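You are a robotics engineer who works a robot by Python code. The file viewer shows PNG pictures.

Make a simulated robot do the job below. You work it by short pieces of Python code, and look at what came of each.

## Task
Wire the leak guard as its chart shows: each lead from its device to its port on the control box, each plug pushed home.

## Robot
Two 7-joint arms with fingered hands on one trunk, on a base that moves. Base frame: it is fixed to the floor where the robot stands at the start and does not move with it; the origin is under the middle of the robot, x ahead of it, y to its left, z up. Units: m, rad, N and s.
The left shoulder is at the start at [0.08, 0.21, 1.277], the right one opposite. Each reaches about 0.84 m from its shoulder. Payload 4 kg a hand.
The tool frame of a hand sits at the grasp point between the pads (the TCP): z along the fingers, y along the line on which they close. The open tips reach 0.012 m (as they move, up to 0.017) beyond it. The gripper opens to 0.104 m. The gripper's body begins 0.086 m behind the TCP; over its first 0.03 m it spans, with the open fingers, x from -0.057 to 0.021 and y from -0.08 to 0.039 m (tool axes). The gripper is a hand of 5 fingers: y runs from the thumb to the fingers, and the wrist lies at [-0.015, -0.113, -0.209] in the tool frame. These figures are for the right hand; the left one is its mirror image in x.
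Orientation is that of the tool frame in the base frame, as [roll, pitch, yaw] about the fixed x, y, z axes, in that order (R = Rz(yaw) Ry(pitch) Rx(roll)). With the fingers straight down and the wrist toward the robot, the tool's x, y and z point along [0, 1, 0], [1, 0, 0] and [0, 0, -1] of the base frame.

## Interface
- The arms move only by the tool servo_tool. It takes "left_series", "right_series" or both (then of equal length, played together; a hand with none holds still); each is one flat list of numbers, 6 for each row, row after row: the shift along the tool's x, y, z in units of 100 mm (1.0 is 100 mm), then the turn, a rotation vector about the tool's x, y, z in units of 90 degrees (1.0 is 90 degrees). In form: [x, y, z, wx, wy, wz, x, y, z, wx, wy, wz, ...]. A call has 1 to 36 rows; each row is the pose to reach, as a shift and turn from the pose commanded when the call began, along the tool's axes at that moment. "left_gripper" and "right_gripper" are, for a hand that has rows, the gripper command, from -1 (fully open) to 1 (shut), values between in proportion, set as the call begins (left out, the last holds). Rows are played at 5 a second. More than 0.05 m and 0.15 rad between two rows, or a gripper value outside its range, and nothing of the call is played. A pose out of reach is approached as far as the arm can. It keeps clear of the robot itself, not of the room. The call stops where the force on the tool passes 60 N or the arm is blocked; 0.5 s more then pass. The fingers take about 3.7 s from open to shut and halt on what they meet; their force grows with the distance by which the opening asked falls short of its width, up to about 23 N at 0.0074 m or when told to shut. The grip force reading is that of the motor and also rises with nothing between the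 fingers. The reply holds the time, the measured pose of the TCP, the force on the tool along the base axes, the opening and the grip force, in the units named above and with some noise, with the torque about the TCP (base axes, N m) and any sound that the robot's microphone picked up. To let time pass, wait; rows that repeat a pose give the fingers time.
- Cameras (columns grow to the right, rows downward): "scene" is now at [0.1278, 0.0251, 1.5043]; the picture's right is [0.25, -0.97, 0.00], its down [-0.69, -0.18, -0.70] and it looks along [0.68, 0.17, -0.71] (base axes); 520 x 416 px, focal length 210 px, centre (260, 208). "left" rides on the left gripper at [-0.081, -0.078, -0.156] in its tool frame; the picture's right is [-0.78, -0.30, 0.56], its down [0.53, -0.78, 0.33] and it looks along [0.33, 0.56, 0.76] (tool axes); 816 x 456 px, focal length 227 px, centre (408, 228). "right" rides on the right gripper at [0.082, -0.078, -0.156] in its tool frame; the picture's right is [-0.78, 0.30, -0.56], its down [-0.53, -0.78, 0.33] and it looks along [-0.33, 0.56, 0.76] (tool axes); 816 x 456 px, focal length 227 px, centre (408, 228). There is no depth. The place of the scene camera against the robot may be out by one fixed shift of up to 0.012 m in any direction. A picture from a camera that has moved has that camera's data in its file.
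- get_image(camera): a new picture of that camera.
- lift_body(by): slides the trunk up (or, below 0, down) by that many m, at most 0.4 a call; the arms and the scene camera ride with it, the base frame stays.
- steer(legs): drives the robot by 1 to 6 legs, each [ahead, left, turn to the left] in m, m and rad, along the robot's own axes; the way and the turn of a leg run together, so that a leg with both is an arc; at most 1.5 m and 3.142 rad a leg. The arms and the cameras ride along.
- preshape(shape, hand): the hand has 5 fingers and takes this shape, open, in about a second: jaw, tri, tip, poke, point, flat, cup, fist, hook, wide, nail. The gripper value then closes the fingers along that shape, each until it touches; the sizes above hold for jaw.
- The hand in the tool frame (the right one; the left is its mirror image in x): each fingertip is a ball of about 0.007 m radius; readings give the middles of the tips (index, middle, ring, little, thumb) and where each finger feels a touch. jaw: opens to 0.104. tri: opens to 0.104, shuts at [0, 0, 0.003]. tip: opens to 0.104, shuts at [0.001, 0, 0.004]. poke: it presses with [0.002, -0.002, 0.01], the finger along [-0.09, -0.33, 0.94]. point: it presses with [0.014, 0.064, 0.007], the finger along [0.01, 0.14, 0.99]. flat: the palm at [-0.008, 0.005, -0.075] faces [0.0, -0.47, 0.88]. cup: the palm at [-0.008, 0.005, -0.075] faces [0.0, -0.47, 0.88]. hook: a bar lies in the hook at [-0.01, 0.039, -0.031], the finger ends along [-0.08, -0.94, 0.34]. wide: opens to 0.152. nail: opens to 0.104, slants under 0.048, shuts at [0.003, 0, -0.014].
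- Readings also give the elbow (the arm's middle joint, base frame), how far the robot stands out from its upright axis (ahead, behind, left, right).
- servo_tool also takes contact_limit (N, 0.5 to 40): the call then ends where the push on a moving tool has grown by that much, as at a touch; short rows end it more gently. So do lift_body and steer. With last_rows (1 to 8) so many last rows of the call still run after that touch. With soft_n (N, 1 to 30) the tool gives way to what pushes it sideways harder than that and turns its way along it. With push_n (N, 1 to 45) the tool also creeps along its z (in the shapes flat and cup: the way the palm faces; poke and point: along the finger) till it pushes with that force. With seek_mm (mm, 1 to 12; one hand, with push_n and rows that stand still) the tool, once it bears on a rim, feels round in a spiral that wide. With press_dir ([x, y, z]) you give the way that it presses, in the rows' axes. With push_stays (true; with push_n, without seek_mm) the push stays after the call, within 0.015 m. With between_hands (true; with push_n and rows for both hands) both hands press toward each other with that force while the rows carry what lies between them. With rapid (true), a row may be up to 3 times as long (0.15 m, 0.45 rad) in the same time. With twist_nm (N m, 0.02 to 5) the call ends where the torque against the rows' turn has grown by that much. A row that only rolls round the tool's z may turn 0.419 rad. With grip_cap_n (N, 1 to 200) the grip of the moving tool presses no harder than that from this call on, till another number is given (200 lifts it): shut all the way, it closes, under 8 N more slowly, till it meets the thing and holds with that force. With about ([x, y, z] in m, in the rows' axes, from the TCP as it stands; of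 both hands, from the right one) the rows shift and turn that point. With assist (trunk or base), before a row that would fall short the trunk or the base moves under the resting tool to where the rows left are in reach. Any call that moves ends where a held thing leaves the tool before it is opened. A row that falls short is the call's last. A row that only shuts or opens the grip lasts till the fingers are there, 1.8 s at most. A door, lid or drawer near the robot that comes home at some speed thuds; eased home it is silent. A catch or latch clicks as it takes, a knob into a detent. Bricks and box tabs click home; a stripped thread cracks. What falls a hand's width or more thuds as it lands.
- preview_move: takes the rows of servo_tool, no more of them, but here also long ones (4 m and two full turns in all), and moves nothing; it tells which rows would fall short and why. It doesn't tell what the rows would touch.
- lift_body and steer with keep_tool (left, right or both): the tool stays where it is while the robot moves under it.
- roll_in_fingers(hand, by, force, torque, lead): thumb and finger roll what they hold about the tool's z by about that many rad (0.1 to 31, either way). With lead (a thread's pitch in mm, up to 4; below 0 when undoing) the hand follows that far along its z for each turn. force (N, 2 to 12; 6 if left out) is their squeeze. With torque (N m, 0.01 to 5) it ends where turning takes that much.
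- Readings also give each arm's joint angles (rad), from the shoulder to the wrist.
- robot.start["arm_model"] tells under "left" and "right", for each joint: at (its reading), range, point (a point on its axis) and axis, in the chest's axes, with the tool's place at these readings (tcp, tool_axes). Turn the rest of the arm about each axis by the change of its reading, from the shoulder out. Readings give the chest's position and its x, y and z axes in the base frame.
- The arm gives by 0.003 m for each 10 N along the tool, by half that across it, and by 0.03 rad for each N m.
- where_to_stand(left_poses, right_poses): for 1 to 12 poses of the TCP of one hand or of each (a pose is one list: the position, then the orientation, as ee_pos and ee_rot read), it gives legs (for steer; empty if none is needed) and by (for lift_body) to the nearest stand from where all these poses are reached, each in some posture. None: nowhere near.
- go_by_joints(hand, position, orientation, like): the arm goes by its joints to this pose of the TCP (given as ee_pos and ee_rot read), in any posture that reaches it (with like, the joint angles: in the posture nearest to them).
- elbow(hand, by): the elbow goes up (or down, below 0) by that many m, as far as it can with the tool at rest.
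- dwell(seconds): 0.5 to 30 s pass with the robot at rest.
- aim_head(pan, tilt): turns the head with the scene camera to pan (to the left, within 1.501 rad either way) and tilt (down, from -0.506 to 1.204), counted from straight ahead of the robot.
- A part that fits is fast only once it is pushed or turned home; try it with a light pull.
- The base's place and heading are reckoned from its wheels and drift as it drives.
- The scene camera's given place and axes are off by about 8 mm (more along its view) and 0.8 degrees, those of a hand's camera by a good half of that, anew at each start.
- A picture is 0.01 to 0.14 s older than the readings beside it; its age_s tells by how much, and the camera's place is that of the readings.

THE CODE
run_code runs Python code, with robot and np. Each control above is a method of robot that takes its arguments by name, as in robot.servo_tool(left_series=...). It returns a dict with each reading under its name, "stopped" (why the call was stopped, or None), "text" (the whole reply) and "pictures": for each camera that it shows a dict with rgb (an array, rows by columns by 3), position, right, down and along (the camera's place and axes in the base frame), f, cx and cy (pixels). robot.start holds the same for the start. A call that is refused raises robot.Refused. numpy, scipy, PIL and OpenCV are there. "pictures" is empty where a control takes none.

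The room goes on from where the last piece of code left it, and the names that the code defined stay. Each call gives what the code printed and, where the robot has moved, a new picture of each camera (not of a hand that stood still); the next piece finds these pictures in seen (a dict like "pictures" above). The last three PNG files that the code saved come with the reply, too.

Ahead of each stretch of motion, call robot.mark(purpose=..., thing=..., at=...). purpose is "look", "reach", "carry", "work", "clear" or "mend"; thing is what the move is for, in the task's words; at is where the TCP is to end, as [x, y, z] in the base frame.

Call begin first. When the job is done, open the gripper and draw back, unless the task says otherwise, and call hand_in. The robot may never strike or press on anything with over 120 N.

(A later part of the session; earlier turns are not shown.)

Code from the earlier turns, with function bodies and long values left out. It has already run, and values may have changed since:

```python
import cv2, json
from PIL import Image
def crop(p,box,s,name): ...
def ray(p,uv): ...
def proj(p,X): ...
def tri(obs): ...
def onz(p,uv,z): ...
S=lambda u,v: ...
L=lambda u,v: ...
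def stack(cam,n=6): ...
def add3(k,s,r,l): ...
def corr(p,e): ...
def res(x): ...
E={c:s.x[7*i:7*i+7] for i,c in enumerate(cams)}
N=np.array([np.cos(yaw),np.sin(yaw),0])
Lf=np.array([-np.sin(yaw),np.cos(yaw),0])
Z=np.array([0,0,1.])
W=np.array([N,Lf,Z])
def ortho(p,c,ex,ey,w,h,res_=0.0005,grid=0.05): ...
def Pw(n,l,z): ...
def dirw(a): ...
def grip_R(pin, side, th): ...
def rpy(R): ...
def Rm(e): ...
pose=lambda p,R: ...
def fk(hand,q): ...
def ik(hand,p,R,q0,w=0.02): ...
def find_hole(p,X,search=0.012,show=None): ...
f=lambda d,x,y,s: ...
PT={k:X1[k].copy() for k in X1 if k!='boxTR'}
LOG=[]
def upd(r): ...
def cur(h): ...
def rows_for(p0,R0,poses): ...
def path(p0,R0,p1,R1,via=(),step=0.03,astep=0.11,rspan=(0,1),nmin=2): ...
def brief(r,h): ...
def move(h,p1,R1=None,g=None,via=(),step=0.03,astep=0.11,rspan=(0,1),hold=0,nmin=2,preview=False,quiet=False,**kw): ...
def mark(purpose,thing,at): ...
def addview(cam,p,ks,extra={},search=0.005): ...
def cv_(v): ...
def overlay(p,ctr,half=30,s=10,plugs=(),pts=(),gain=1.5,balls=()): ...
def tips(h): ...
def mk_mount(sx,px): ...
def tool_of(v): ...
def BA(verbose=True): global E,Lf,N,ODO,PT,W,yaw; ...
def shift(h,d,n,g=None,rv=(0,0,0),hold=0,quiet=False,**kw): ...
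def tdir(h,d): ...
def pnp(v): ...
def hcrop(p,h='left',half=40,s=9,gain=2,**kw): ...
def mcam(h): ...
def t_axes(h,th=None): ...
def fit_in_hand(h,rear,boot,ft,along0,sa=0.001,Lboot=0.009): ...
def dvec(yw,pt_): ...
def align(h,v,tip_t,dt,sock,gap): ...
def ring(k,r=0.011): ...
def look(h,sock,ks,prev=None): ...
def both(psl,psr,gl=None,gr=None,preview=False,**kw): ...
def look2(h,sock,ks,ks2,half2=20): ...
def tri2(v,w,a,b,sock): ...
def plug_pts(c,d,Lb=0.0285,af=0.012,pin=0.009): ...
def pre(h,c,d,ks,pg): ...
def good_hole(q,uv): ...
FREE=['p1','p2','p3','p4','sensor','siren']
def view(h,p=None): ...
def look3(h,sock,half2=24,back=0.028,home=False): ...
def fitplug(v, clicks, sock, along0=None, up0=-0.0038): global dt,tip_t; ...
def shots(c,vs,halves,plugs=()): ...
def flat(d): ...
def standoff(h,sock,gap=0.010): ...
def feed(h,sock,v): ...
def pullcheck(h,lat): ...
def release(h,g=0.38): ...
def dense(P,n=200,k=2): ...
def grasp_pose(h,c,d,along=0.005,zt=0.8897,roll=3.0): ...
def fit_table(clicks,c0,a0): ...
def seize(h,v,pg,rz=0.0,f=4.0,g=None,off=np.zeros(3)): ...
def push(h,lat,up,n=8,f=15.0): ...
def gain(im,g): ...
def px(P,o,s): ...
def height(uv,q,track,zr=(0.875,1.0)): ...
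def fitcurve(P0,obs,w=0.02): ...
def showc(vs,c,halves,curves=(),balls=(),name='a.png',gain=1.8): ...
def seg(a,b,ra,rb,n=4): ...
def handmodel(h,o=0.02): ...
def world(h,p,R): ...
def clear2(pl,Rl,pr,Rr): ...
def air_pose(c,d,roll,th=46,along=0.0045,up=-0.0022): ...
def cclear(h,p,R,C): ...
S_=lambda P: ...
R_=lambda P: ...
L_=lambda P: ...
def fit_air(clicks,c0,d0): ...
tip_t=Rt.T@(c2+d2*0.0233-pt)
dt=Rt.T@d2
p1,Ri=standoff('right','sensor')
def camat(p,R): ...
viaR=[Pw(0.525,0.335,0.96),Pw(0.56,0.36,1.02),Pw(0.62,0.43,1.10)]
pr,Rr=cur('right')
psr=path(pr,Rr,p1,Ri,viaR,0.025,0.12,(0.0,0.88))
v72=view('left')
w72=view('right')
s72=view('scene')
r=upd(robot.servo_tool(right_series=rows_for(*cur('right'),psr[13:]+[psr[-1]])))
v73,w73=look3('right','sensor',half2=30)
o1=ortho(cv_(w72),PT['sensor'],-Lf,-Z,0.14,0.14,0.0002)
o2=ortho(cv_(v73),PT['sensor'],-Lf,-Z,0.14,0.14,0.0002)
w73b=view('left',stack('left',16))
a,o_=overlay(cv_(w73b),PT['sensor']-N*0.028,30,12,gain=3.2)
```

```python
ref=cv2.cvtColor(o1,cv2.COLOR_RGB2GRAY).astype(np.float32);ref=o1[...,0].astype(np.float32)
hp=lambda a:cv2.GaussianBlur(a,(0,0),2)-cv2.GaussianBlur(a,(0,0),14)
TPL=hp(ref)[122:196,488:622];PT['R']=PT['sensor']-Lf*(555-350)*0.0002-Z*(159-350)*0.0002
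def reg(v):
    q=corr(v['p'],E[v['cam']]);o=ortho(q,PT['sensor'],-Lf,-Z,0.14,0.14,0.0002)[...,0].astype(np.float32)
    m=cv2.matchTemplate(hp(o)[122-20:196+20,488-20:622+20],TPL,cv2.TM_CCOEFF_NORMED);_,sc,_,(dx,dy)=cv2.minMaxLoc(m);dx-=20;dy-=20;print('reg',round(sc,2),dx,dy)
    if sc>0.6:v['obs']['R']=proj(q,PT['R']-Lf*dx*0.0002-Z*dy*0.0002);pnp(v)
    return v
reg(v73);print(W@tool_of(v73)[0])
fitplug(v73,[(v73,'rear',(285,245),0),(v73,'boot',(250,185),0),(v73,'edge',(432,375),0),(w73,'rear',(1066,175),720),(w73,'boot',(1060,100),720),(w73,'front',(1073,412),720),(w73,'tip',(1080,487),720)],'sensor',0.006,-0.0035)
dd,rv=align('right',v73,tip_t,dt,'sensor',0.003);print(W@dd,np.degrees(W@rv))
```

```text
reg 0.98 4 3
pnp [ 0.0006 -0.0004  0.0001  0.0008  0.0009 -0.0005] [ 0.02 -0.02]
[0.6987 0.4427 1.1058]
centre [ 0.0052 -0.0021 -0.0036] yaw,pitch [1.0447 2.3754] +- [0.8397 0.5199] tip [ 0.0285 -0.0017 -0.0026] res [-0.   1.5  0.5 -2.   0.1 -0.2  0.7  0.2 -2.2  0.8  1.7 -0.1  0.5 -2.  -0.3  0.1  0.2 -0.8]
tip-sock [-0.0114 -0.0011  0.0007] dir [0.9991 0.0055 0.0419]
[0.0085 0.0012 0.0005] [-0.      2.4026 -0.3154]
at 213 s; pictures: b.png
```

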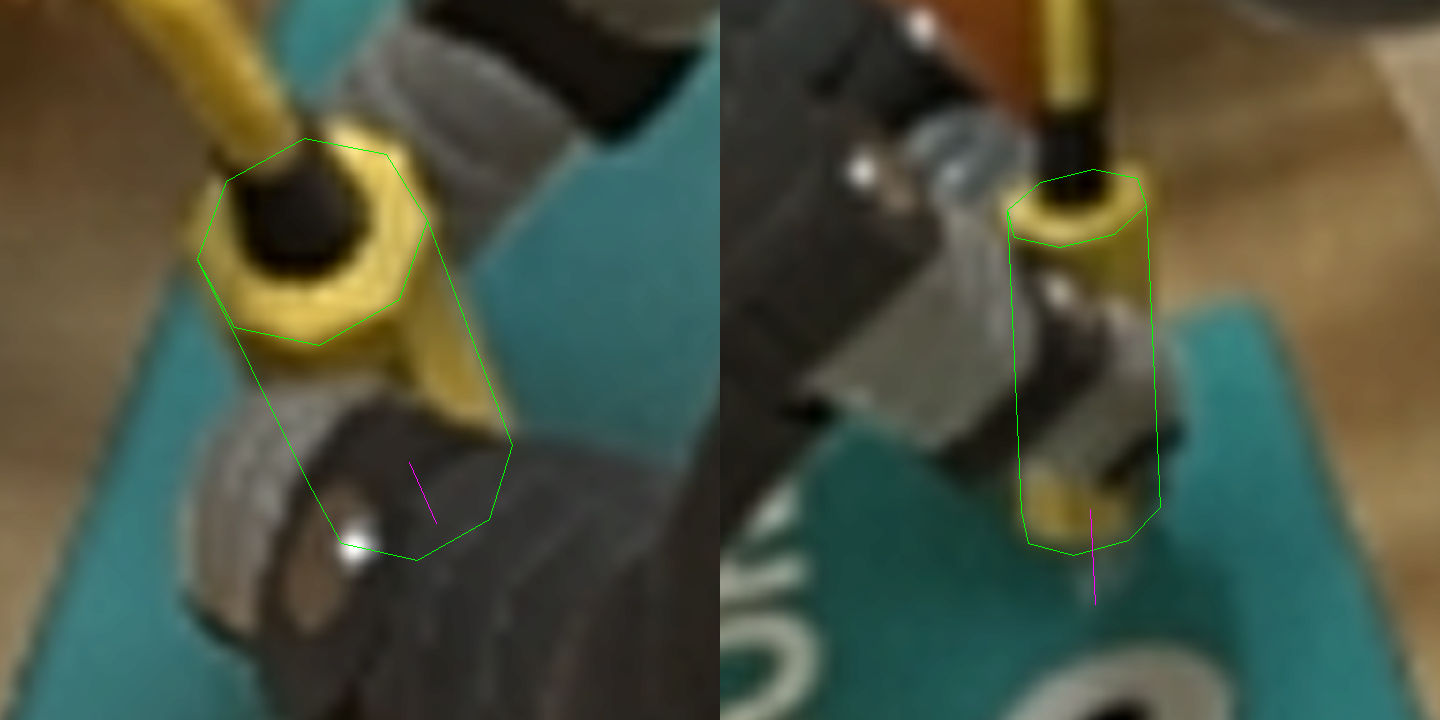

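```python
_view0=view
def view(h,p=None):
    v=_view0(h,p)
    if h=='right' and not v['obs']:reg(v)
    if h=='left' and not v['obs']:v['e']=w73['e']
    return v
FREE[:]=['p3']
r=shift('right',dd,3,rv=rv,hold=1,quiet=True)
v74,w74=look3('right','sensor',half2=30)
pt,Rt=tool_of(v74);e=W@(pt+Rt@tip_t-PT['sensor']);print(e,W@Rt@dt)
import shutil;shutil.copy('a.png','b.png')
if np.abs(e[1:]).max()<0.0015:
    mark('work','yellow lead plug into SENSOR',cur('right')[0]+N*0.013)
    w,e=feed('right','sensor',v74)
    v75,w75=look3('right','sensor',half2=30)
```

```text
right [] reg 0.98 2 0
pnp [ 0.0001 -0.0002  0.0001  0.0005  0.0001 -0.0001] [ 0.   -0.01]
left [] tool [0.7071 0.4441 1.106 ]
[-0.0032  0.0001 -0.0005] [ 1.     -0.0061 -0.0067]
right [] reg 0.98 4 3
pnp [ 0.0006 -0.0004  0.0001  0.0008  0.0008 -0.0005] [ 0.02 -0.02]
fed: tip-sock [ 0.0036 -0.0005  0.0001] F [ 0.1993 -0.7748 -0.3   ] 23.2 stopped in row 6 (right hand): the force on the tool changed by as much as was asked; the commanded pose now lies on the row's line, as far along as the tool got
right [] reg 0.98 4 3
pnp [ 0.0006 -0.0004  0.0001  0.0008  0.0008 -0.0005] [ 0.02 -0.02]
left [] tool [0.7139 0.4435 1.1067]
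at 216 s; pictures: scene, right, b.png, a.png
```

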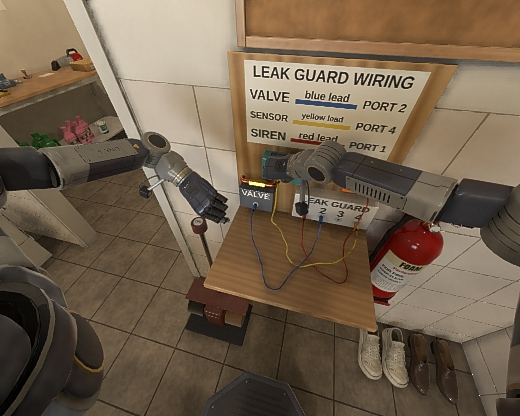

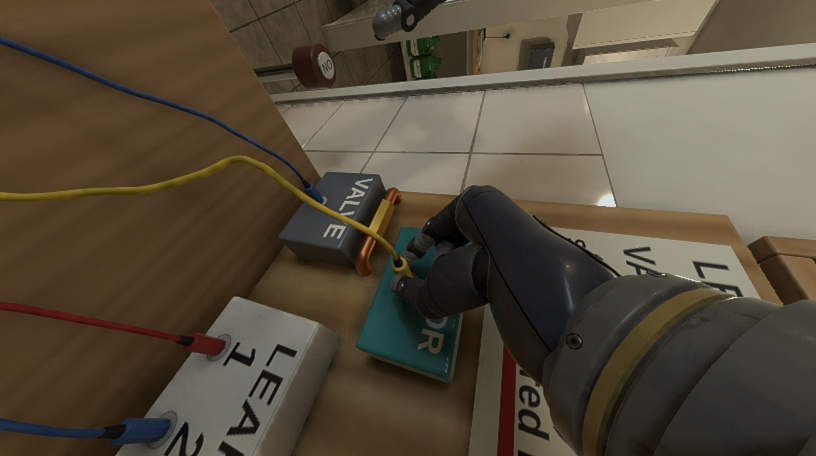

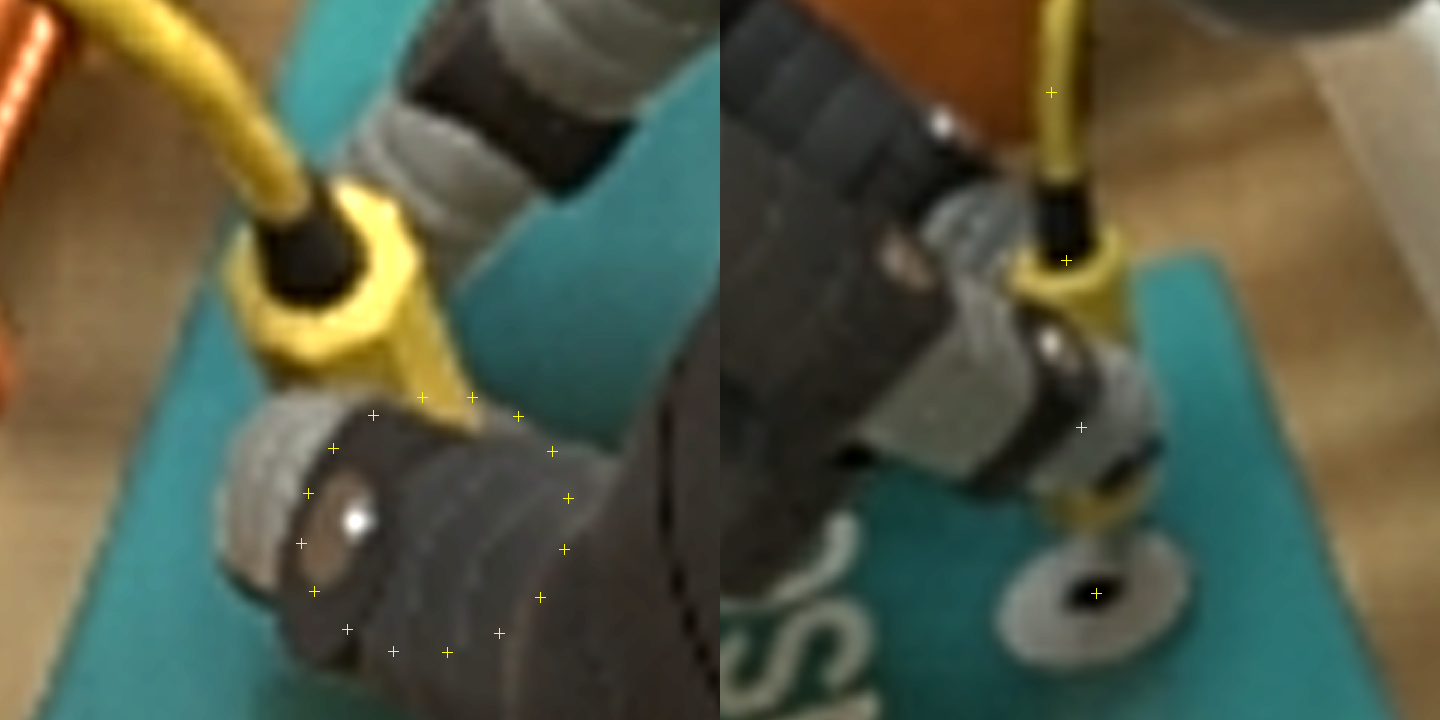

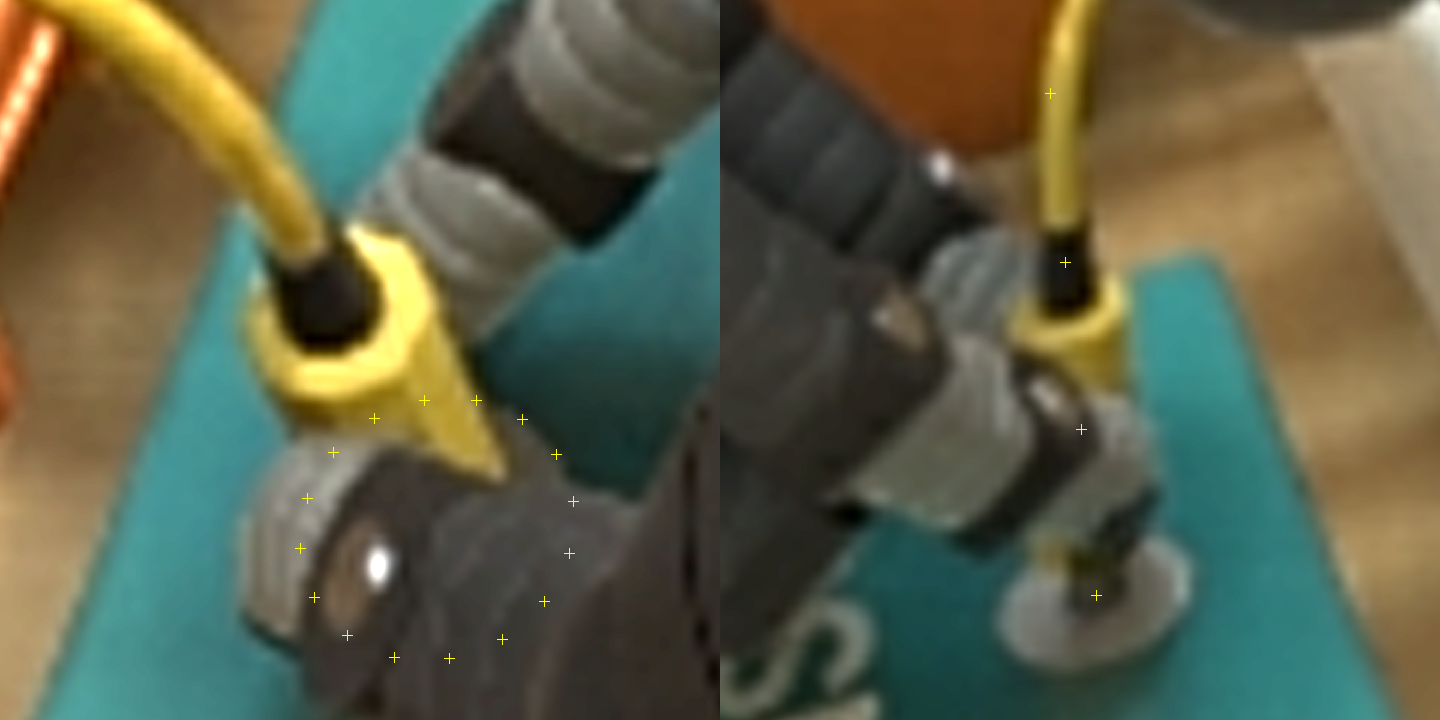

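```python
for i,r_ in enumerate(LOG):
    if r_.get('heard'):
        print(i,r_['clock'],r_['heard'],[(h_,W@r_[h_+'_force'],W@r_[h_+'_ee_pos']-W@LOG[i-1][h_+'_ee_pos']) for h_ in('left','right') if h_+'_force' in r_ and np.linalg.norm(r_[h_+'_force'])>4])
X=tri2(v75,w75,(340,310),(1067,308),'sensor')
```

```text
13 41.3 snap [('left', array([-15.0256,   1.8141,   2.4   ]), array([0.008 , 0.0005, 0.0015]))]
25 64.9 snap [('left', array([-9.9089, -1.6195,  0.8   ]), array([0.0055, 0.0019, 0.0003]))]
45 102.4 snap [('right', array([-12.0066,   0.1126,  -0.6   ]), array([0.0082, 0.001 , 0.    ]))]
56 125.7 snap [('right', array([-9.126 ,  0.9568,  0.5   ]), array([0.0098, 0.0038, 0.0006]))]
76 164.0 snap [('right', array([-10.1776,   2.2351,   0.7   ]), array([ 0.0095,  0.0004, -0.0013]))]
[-0.0347  0.0002  0.0002] [[0.2, 0.0], [0.1, -0.1]]
at 216 s; pictures: none, as the robot has not moved
```

```python
r=push('right',-0.003,0.0007)
v76,w76=look3('right','sensor',half2=30,home=True)
```

```text
clock: 218.2
right_ee_pos: [0.8099, 0.2499, 1.108]
right_ee_rot: [3.139, 0.75, 2.874]
right_force: [-12.4, 3.4, -0.9]
right_moment: [0.01, 0.01, 0.04]
right_width: 0.0065
right_grip_force: 23.5
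right_shape: tip
right_fingertips: [[0.0004, 0.0104, 0.0036], [-0.0077, -0.0025, -0.0594], [-0.0259, -0.0059, -0.0661], [-0.0367, -0.0044, -0.0709], [0.0012, -0.0134, 0.0032]]
right_touch: [[0.0025, 0.0048, 0.0043], -, -, -, [0.0018, -0.0072, 0.0025]]
right_joint angles: [0.209, 1.627, -1.705, 1.196, 1.415, -0.539, -0.675]
right_elbow: [0.4464, -0.0417, 1.305]
right joints allow a turn about the tool's z of: [0.0, -1.396]
robot x, y, heading: [0.1575, 0.3341, -0.246]
chest position: [0.1583, 0.3319, 1.2848]
heard: snap
panel pos [0.7221 0.4438 1.108 ] F [-12.8561   0.2038  -0.9   ] stopped None
right [] reg 0.97 5 -4
pnp [-0.0004 -0.0008  0.0003  0.0014 -0.0006  0.0002] [-0.02 -0.03]
left [] tool [0.7218 0.4438 1.1078]
at 218 s; pictures: scene, right, a.png
```

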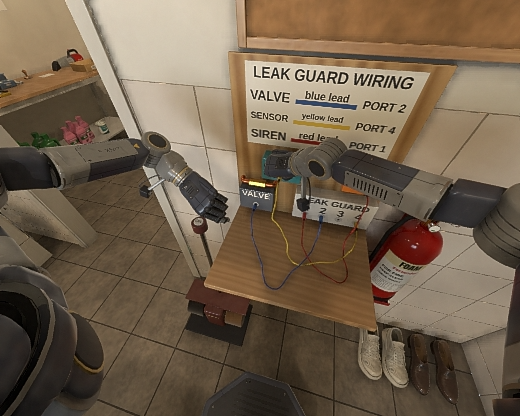

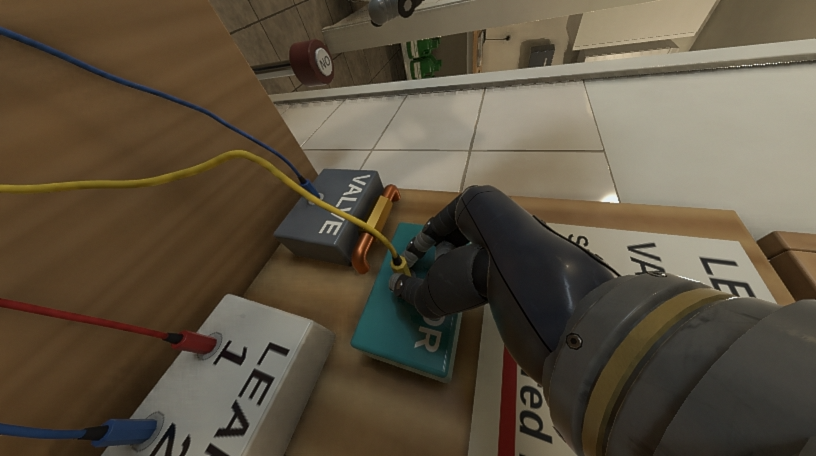

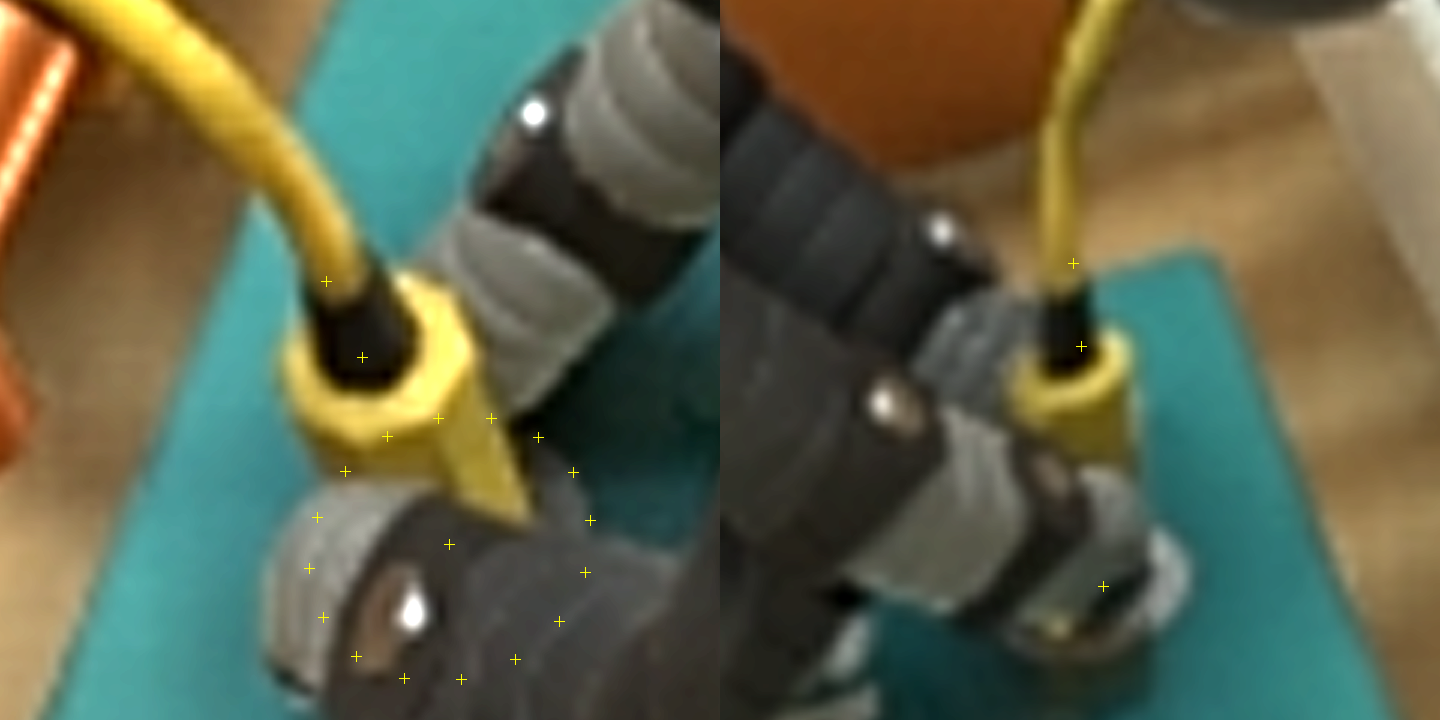

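```python
pullcheck('right',0.003)
v77,w77=look3('right','sensor',half2=30,home=True)
```

```text
[-1.3088 -0.1302 -0.1   ] [0.7218 0.4442 1.1067] None
pull [ 3.7412 -0.8963 -1.4   ] [ 1.4525 -0.6693 -1.3   ] [0.7202 0.4425 1.1067] None None 23.2
right [] reg 0.98 -3 2
pnp [ 0.0002  0.0004 -0.0002 -0.0009  0.0003 -0.    ] [0.01 0.02]
left [] tool [0.719  0.4422 1.1068]
at 220 s; pictures: scene, right, a.png
```

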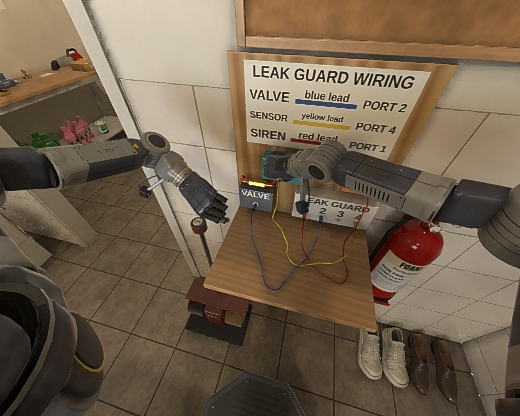

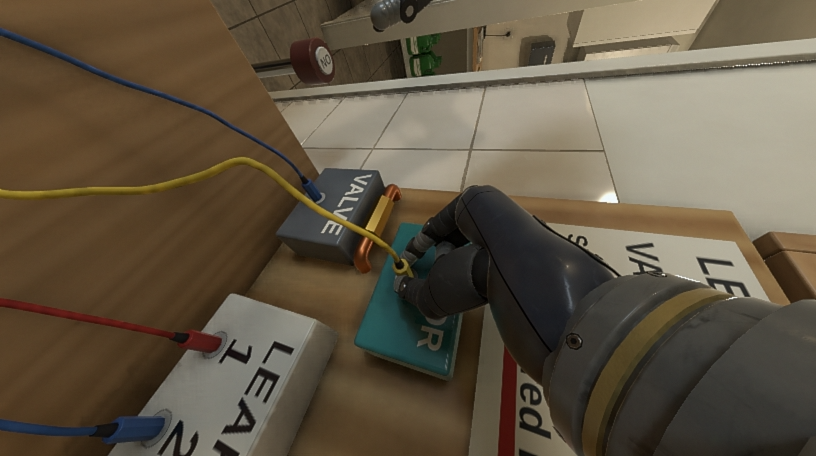

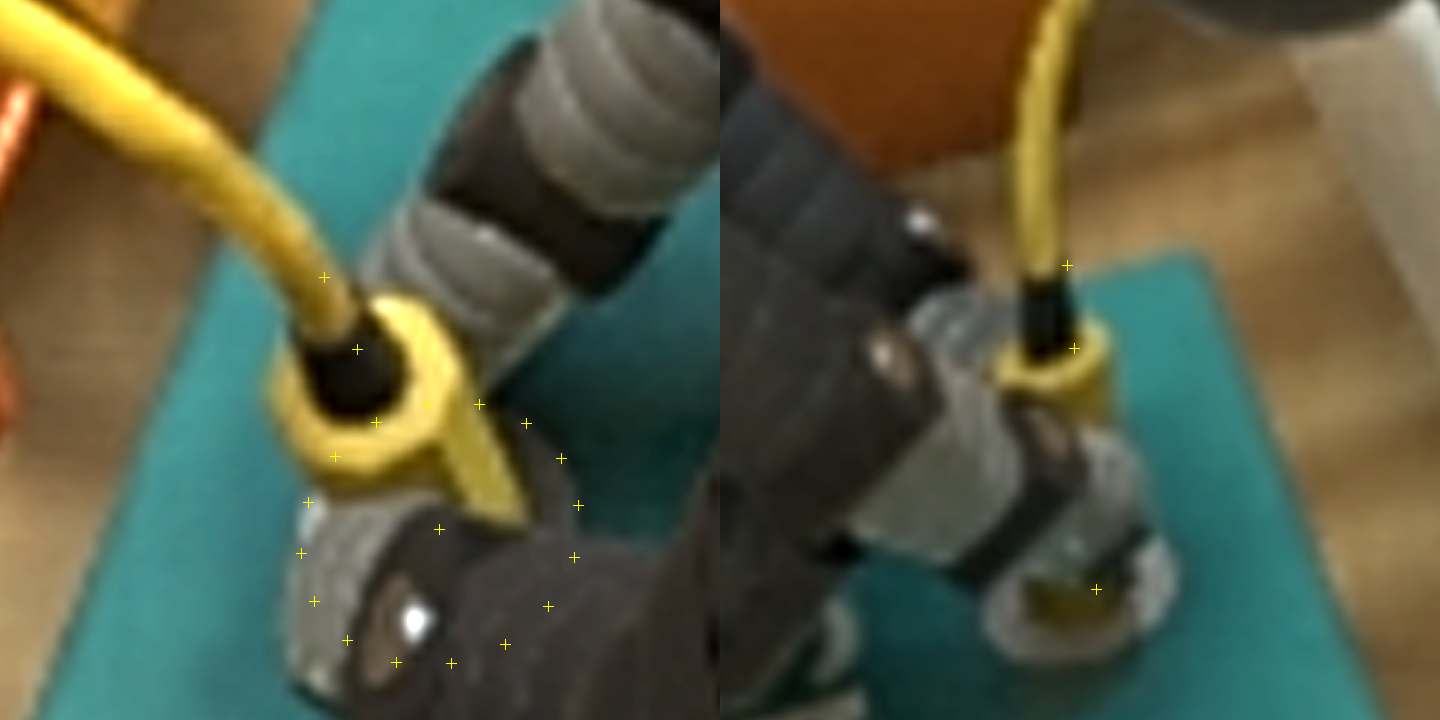

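```python
pend=Pw(0.60,0.36,1.17)
mark('clear','yellow lead plug',pend)
r=shift('right',Pw(0.0035,0,-0.001),2,quiet=True);print(W@r['right_force'],W@cur('right')[0])
release('right')
v78,w78=look3('right','sensor',half2=30,home=True)
```

```text
[-2.2633 -2.4408  0.4   ] [0.7211 0.4431 1.1081]
released 0.0295 [-0.3, -0.9, -0.6] None None
right [] reg 0.86 3 1
pnp [ 0.0003 -0.0004  0.0001  0.0007  0.0004 -0.0003] [ 0.01 -0.02]
left [] tool [0.7212 0.4431 1.1073]
at 222 s; pictures: scene, right, a.png
```

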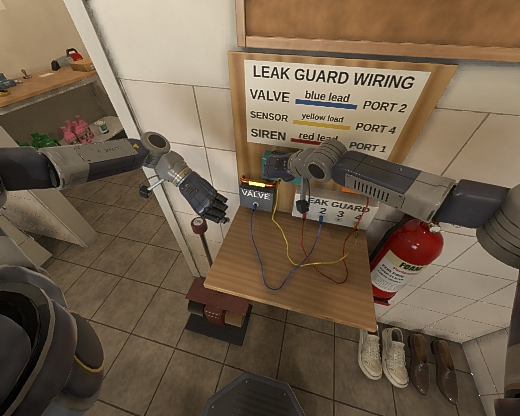

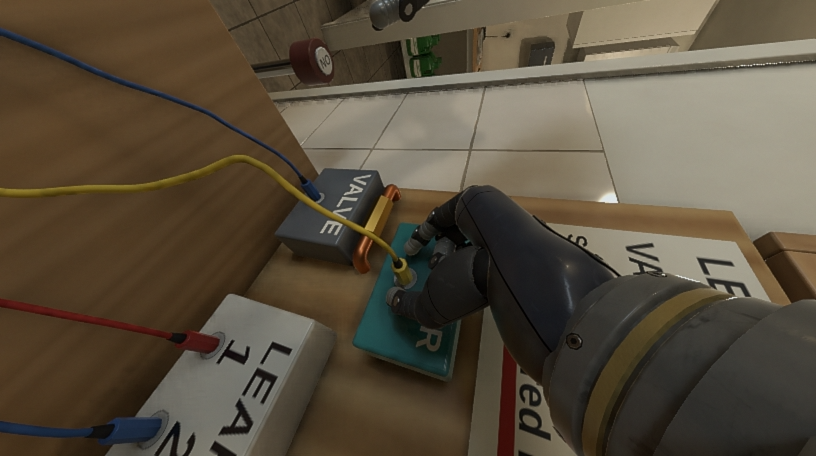

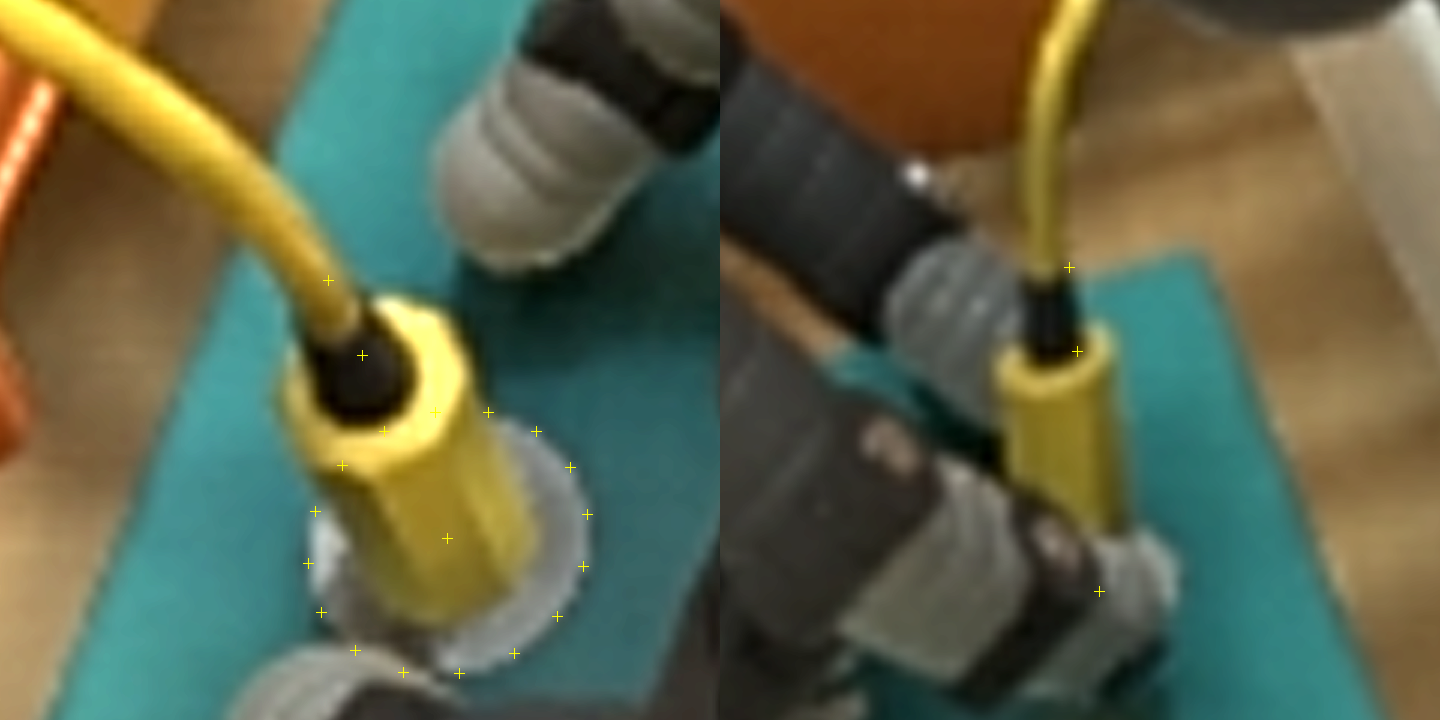

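```python
pend=Pw(0.57,0.31,1.19);p0=cur('right')[0];via=[p0+Pw(-0.05,0,0.065)]
r=move('right',pend,via=via,step=0.025,preview=True)
if r['text'].startswith('every'):
    mark('clear','yellow lead plug',pend)
    r=move('right',pend,via=via,step=0.025,g=-0.3)
FREE[:]=['p3'];view=_view0
v79=view('left',stack('left',10));w79=view('right',stack('right',10));s79=view('scene',stack('scene',10))
ks=['sensor','valve','siren','p1','p2','p4'];rows=[]
for v in (w79,v79,s79):
    q=cv_(v);rows.append(np.hstack([overlay(q,PT[k]-N*0.015,20,7,[(PT[k]-N*0.0135,N)],gain=1.8)[0] for k in ks]))
Image.fromarray(np.vstack(rows)).save('a.png')
```

```text
13 every row is in reach
right fingertips at the last pose, as now bent (base frame): [[0.636, 0.178, 1.186], [0.6, 0.161, 1.23], [0.605, 0.156, 1.248], [0.608, 0.154, 1.261], [0.624, 0.133, 1.187]]
clock: 225.3
right_ee_pos: [0.6275, 0.1563, 1.1902]
right_ee_rot: [3.136, 0.756, 2.865]
right_force: [-0.1, 0.4, 0.7]
right_moment: [-0.01, 0.01, 0.0]
right_width: 0.071
right_grip_force: 0.0
right_shape: tip
right_fingertips: [[0.0002, 0.0408, 0.0047], [-0.0087, -0.0046, -0.0469], [-0.0255, -0.007, -0.0544], [-0.0362, -0.009, -0.0617], [-0.0002, -0.0422, 0.0029]]
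right_joint angles: [0.866, 1.742, -1.403, 2.002, 1.379, -0.77, -0.482]
right_elbow: [0.2997, -0.1674, 1.3347]
right joints allow a turn about the tool's z of: [4.887, 0.0]
robot x, y, heading: [0.1575, 0.334, -0.246]
chest position: [0.1601, 0.3297, 1.2866]
panel pos [0.5688 0.3077 1.1902] F [-0.1965  0.3625  0.7   ] stopped None
left [] right ['p3'] pnp [ 0.0002  0.0001  0.     -0.0003  0.0007 -0.0005] [0.02 0.01]
scene ['p3'] pnp [ 0.      0.     -0.     -0.0003  0.0001  0.0001] [0.   0.01]
at 225 s; pictures: scene, right, a.png
```

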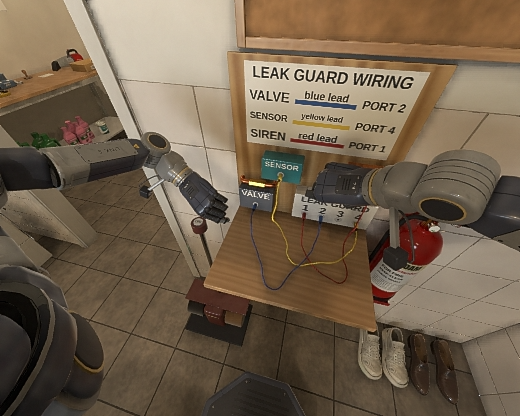

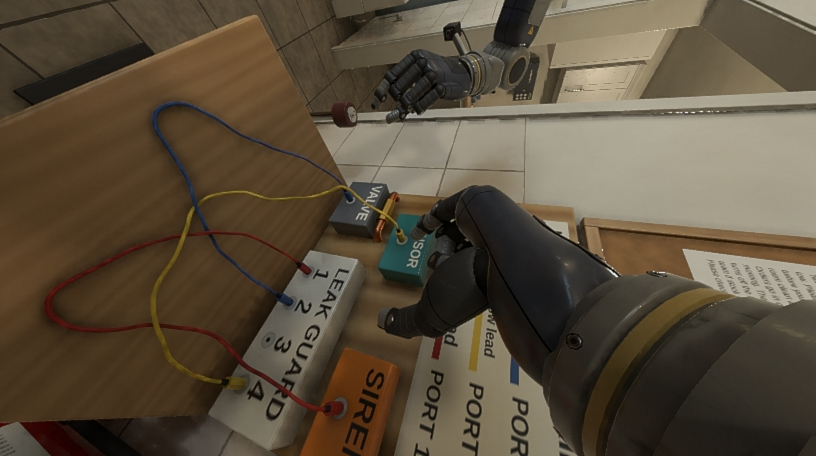

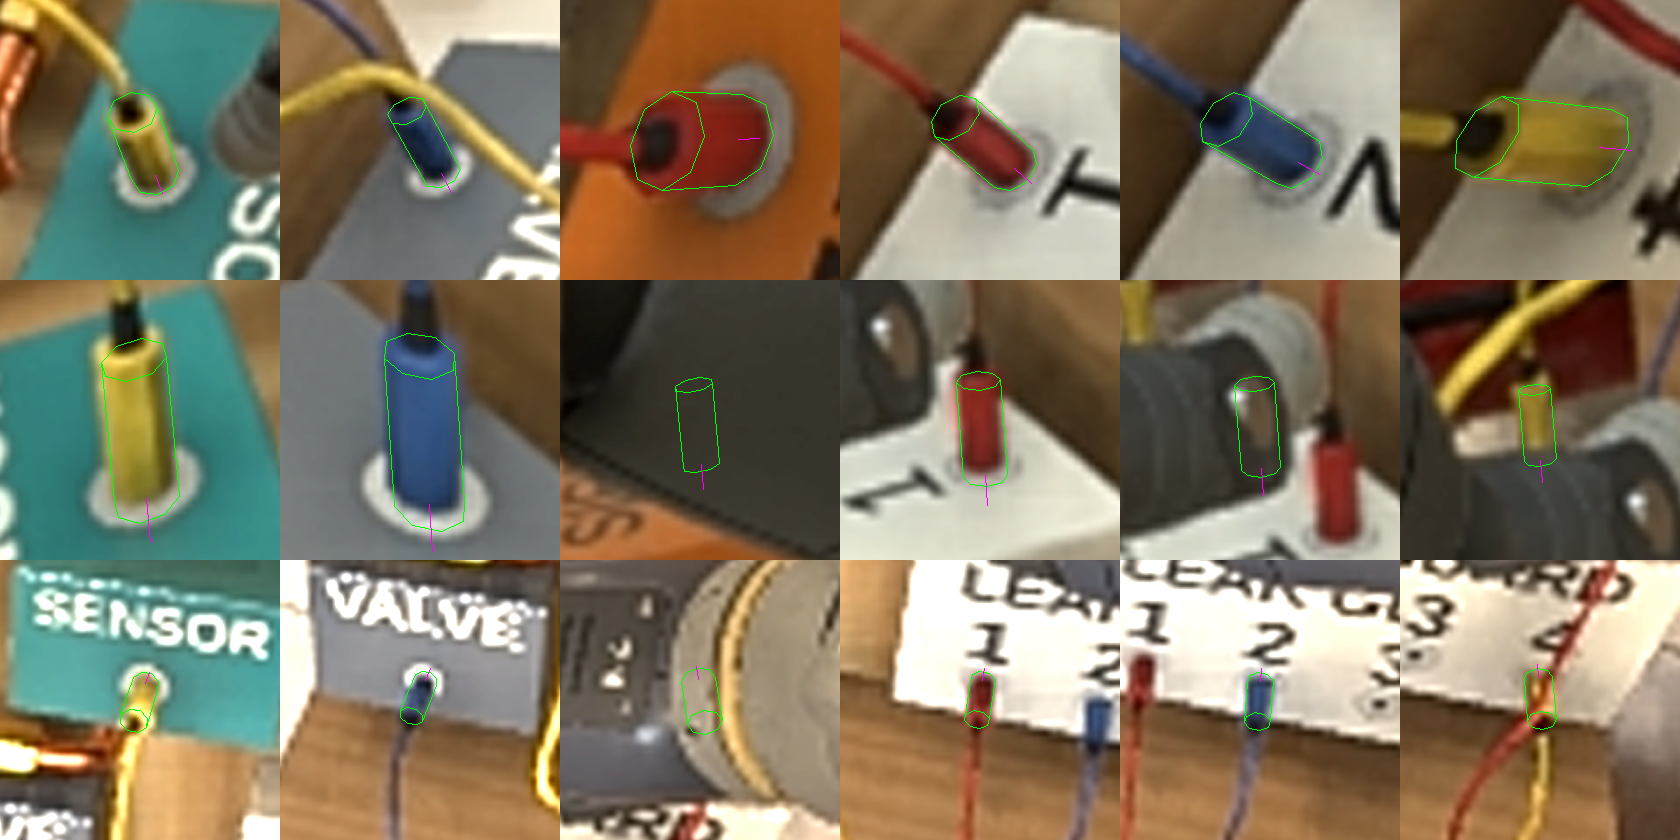

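```python
q=cv_(w79);q2=cv_(v79)
t=[overlay(q,PT[k]-N*0.014,20,10,gain=2.0)[0] for k in ['p1','p2','p4','siren']]
b=[overlay(q2,PT[k]-N*0.016,20,10,gain=2.0)[0] for k in ['sensor','valve','p1']]+[overlay(q,PT['sensor']-N*0.014,20,10,gain=2.0)[0]]
Image.fromarray(np.vstack([np.hstack(t),np.hstack(b)])).save('a.png')
crop(gain(s79['p']['rgb'],1.15),(190,50,470,340),4,'b.png')
```

```text
at 225 s; pictures: a.png, b.png
```

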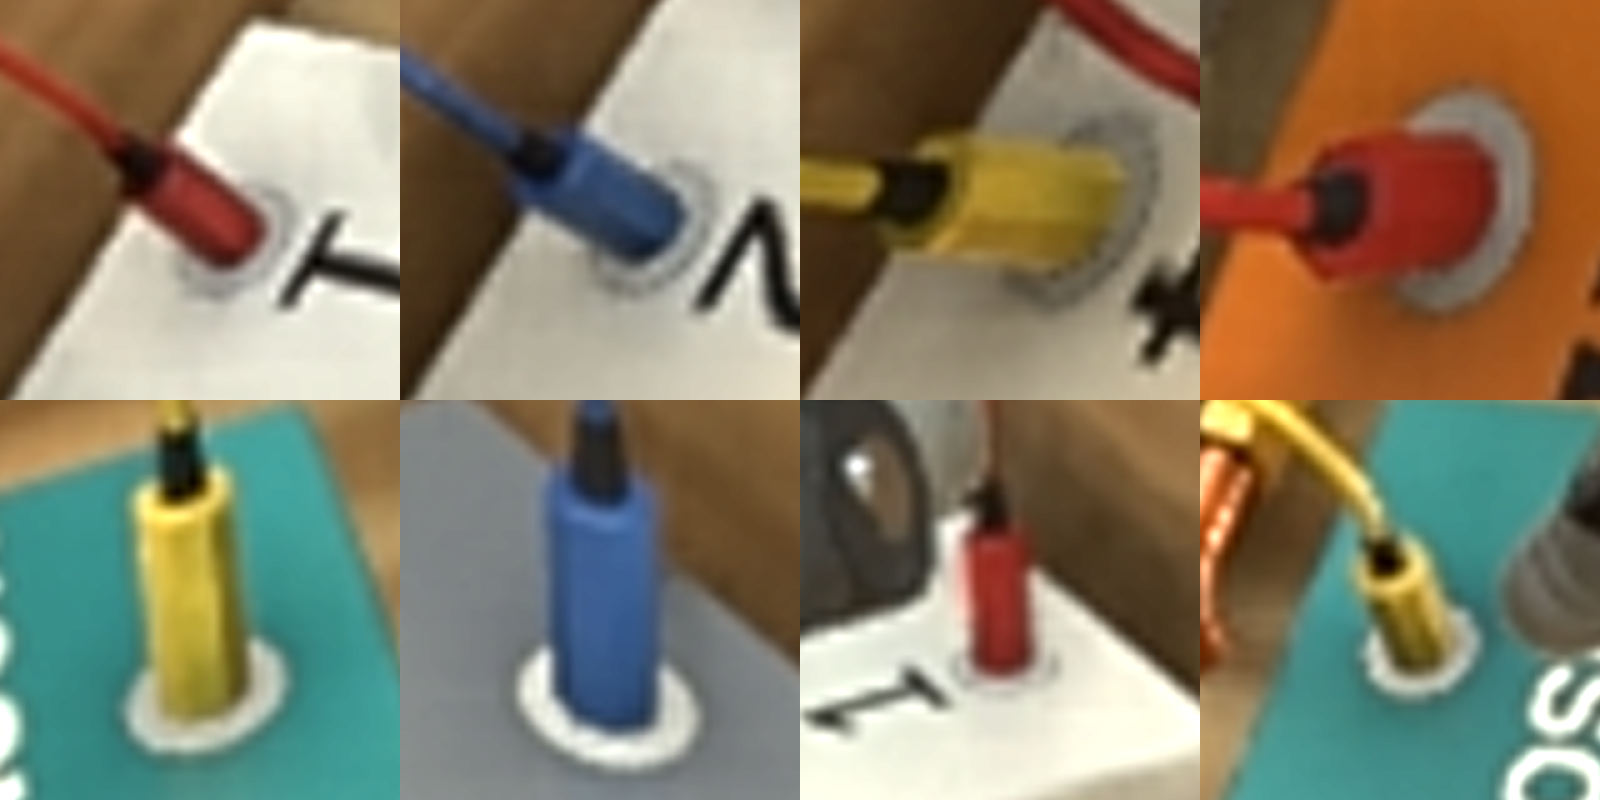

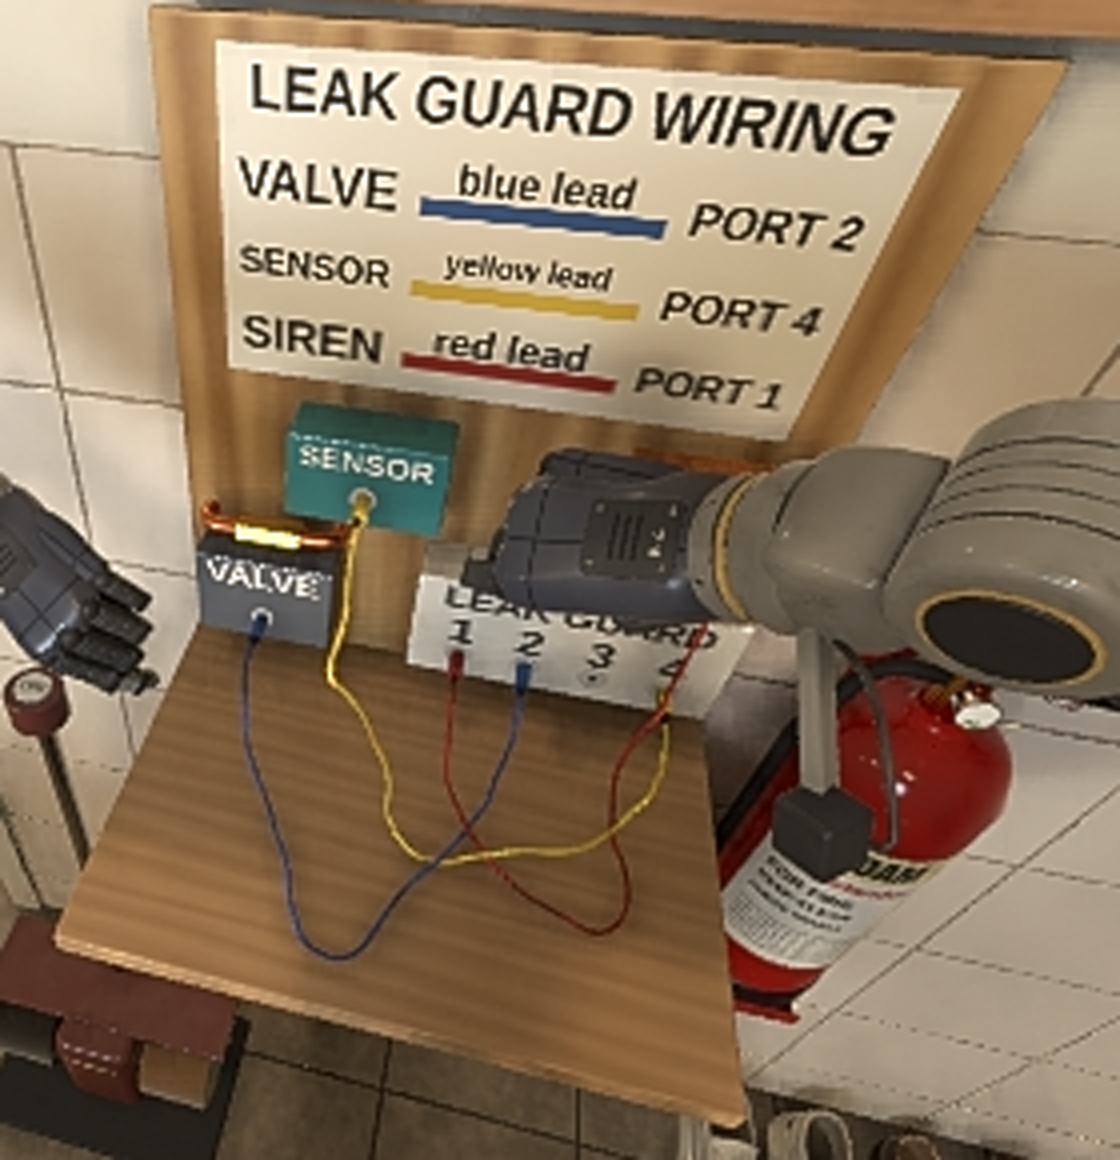

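Request:
hand_in()

```text
Handed in.
```

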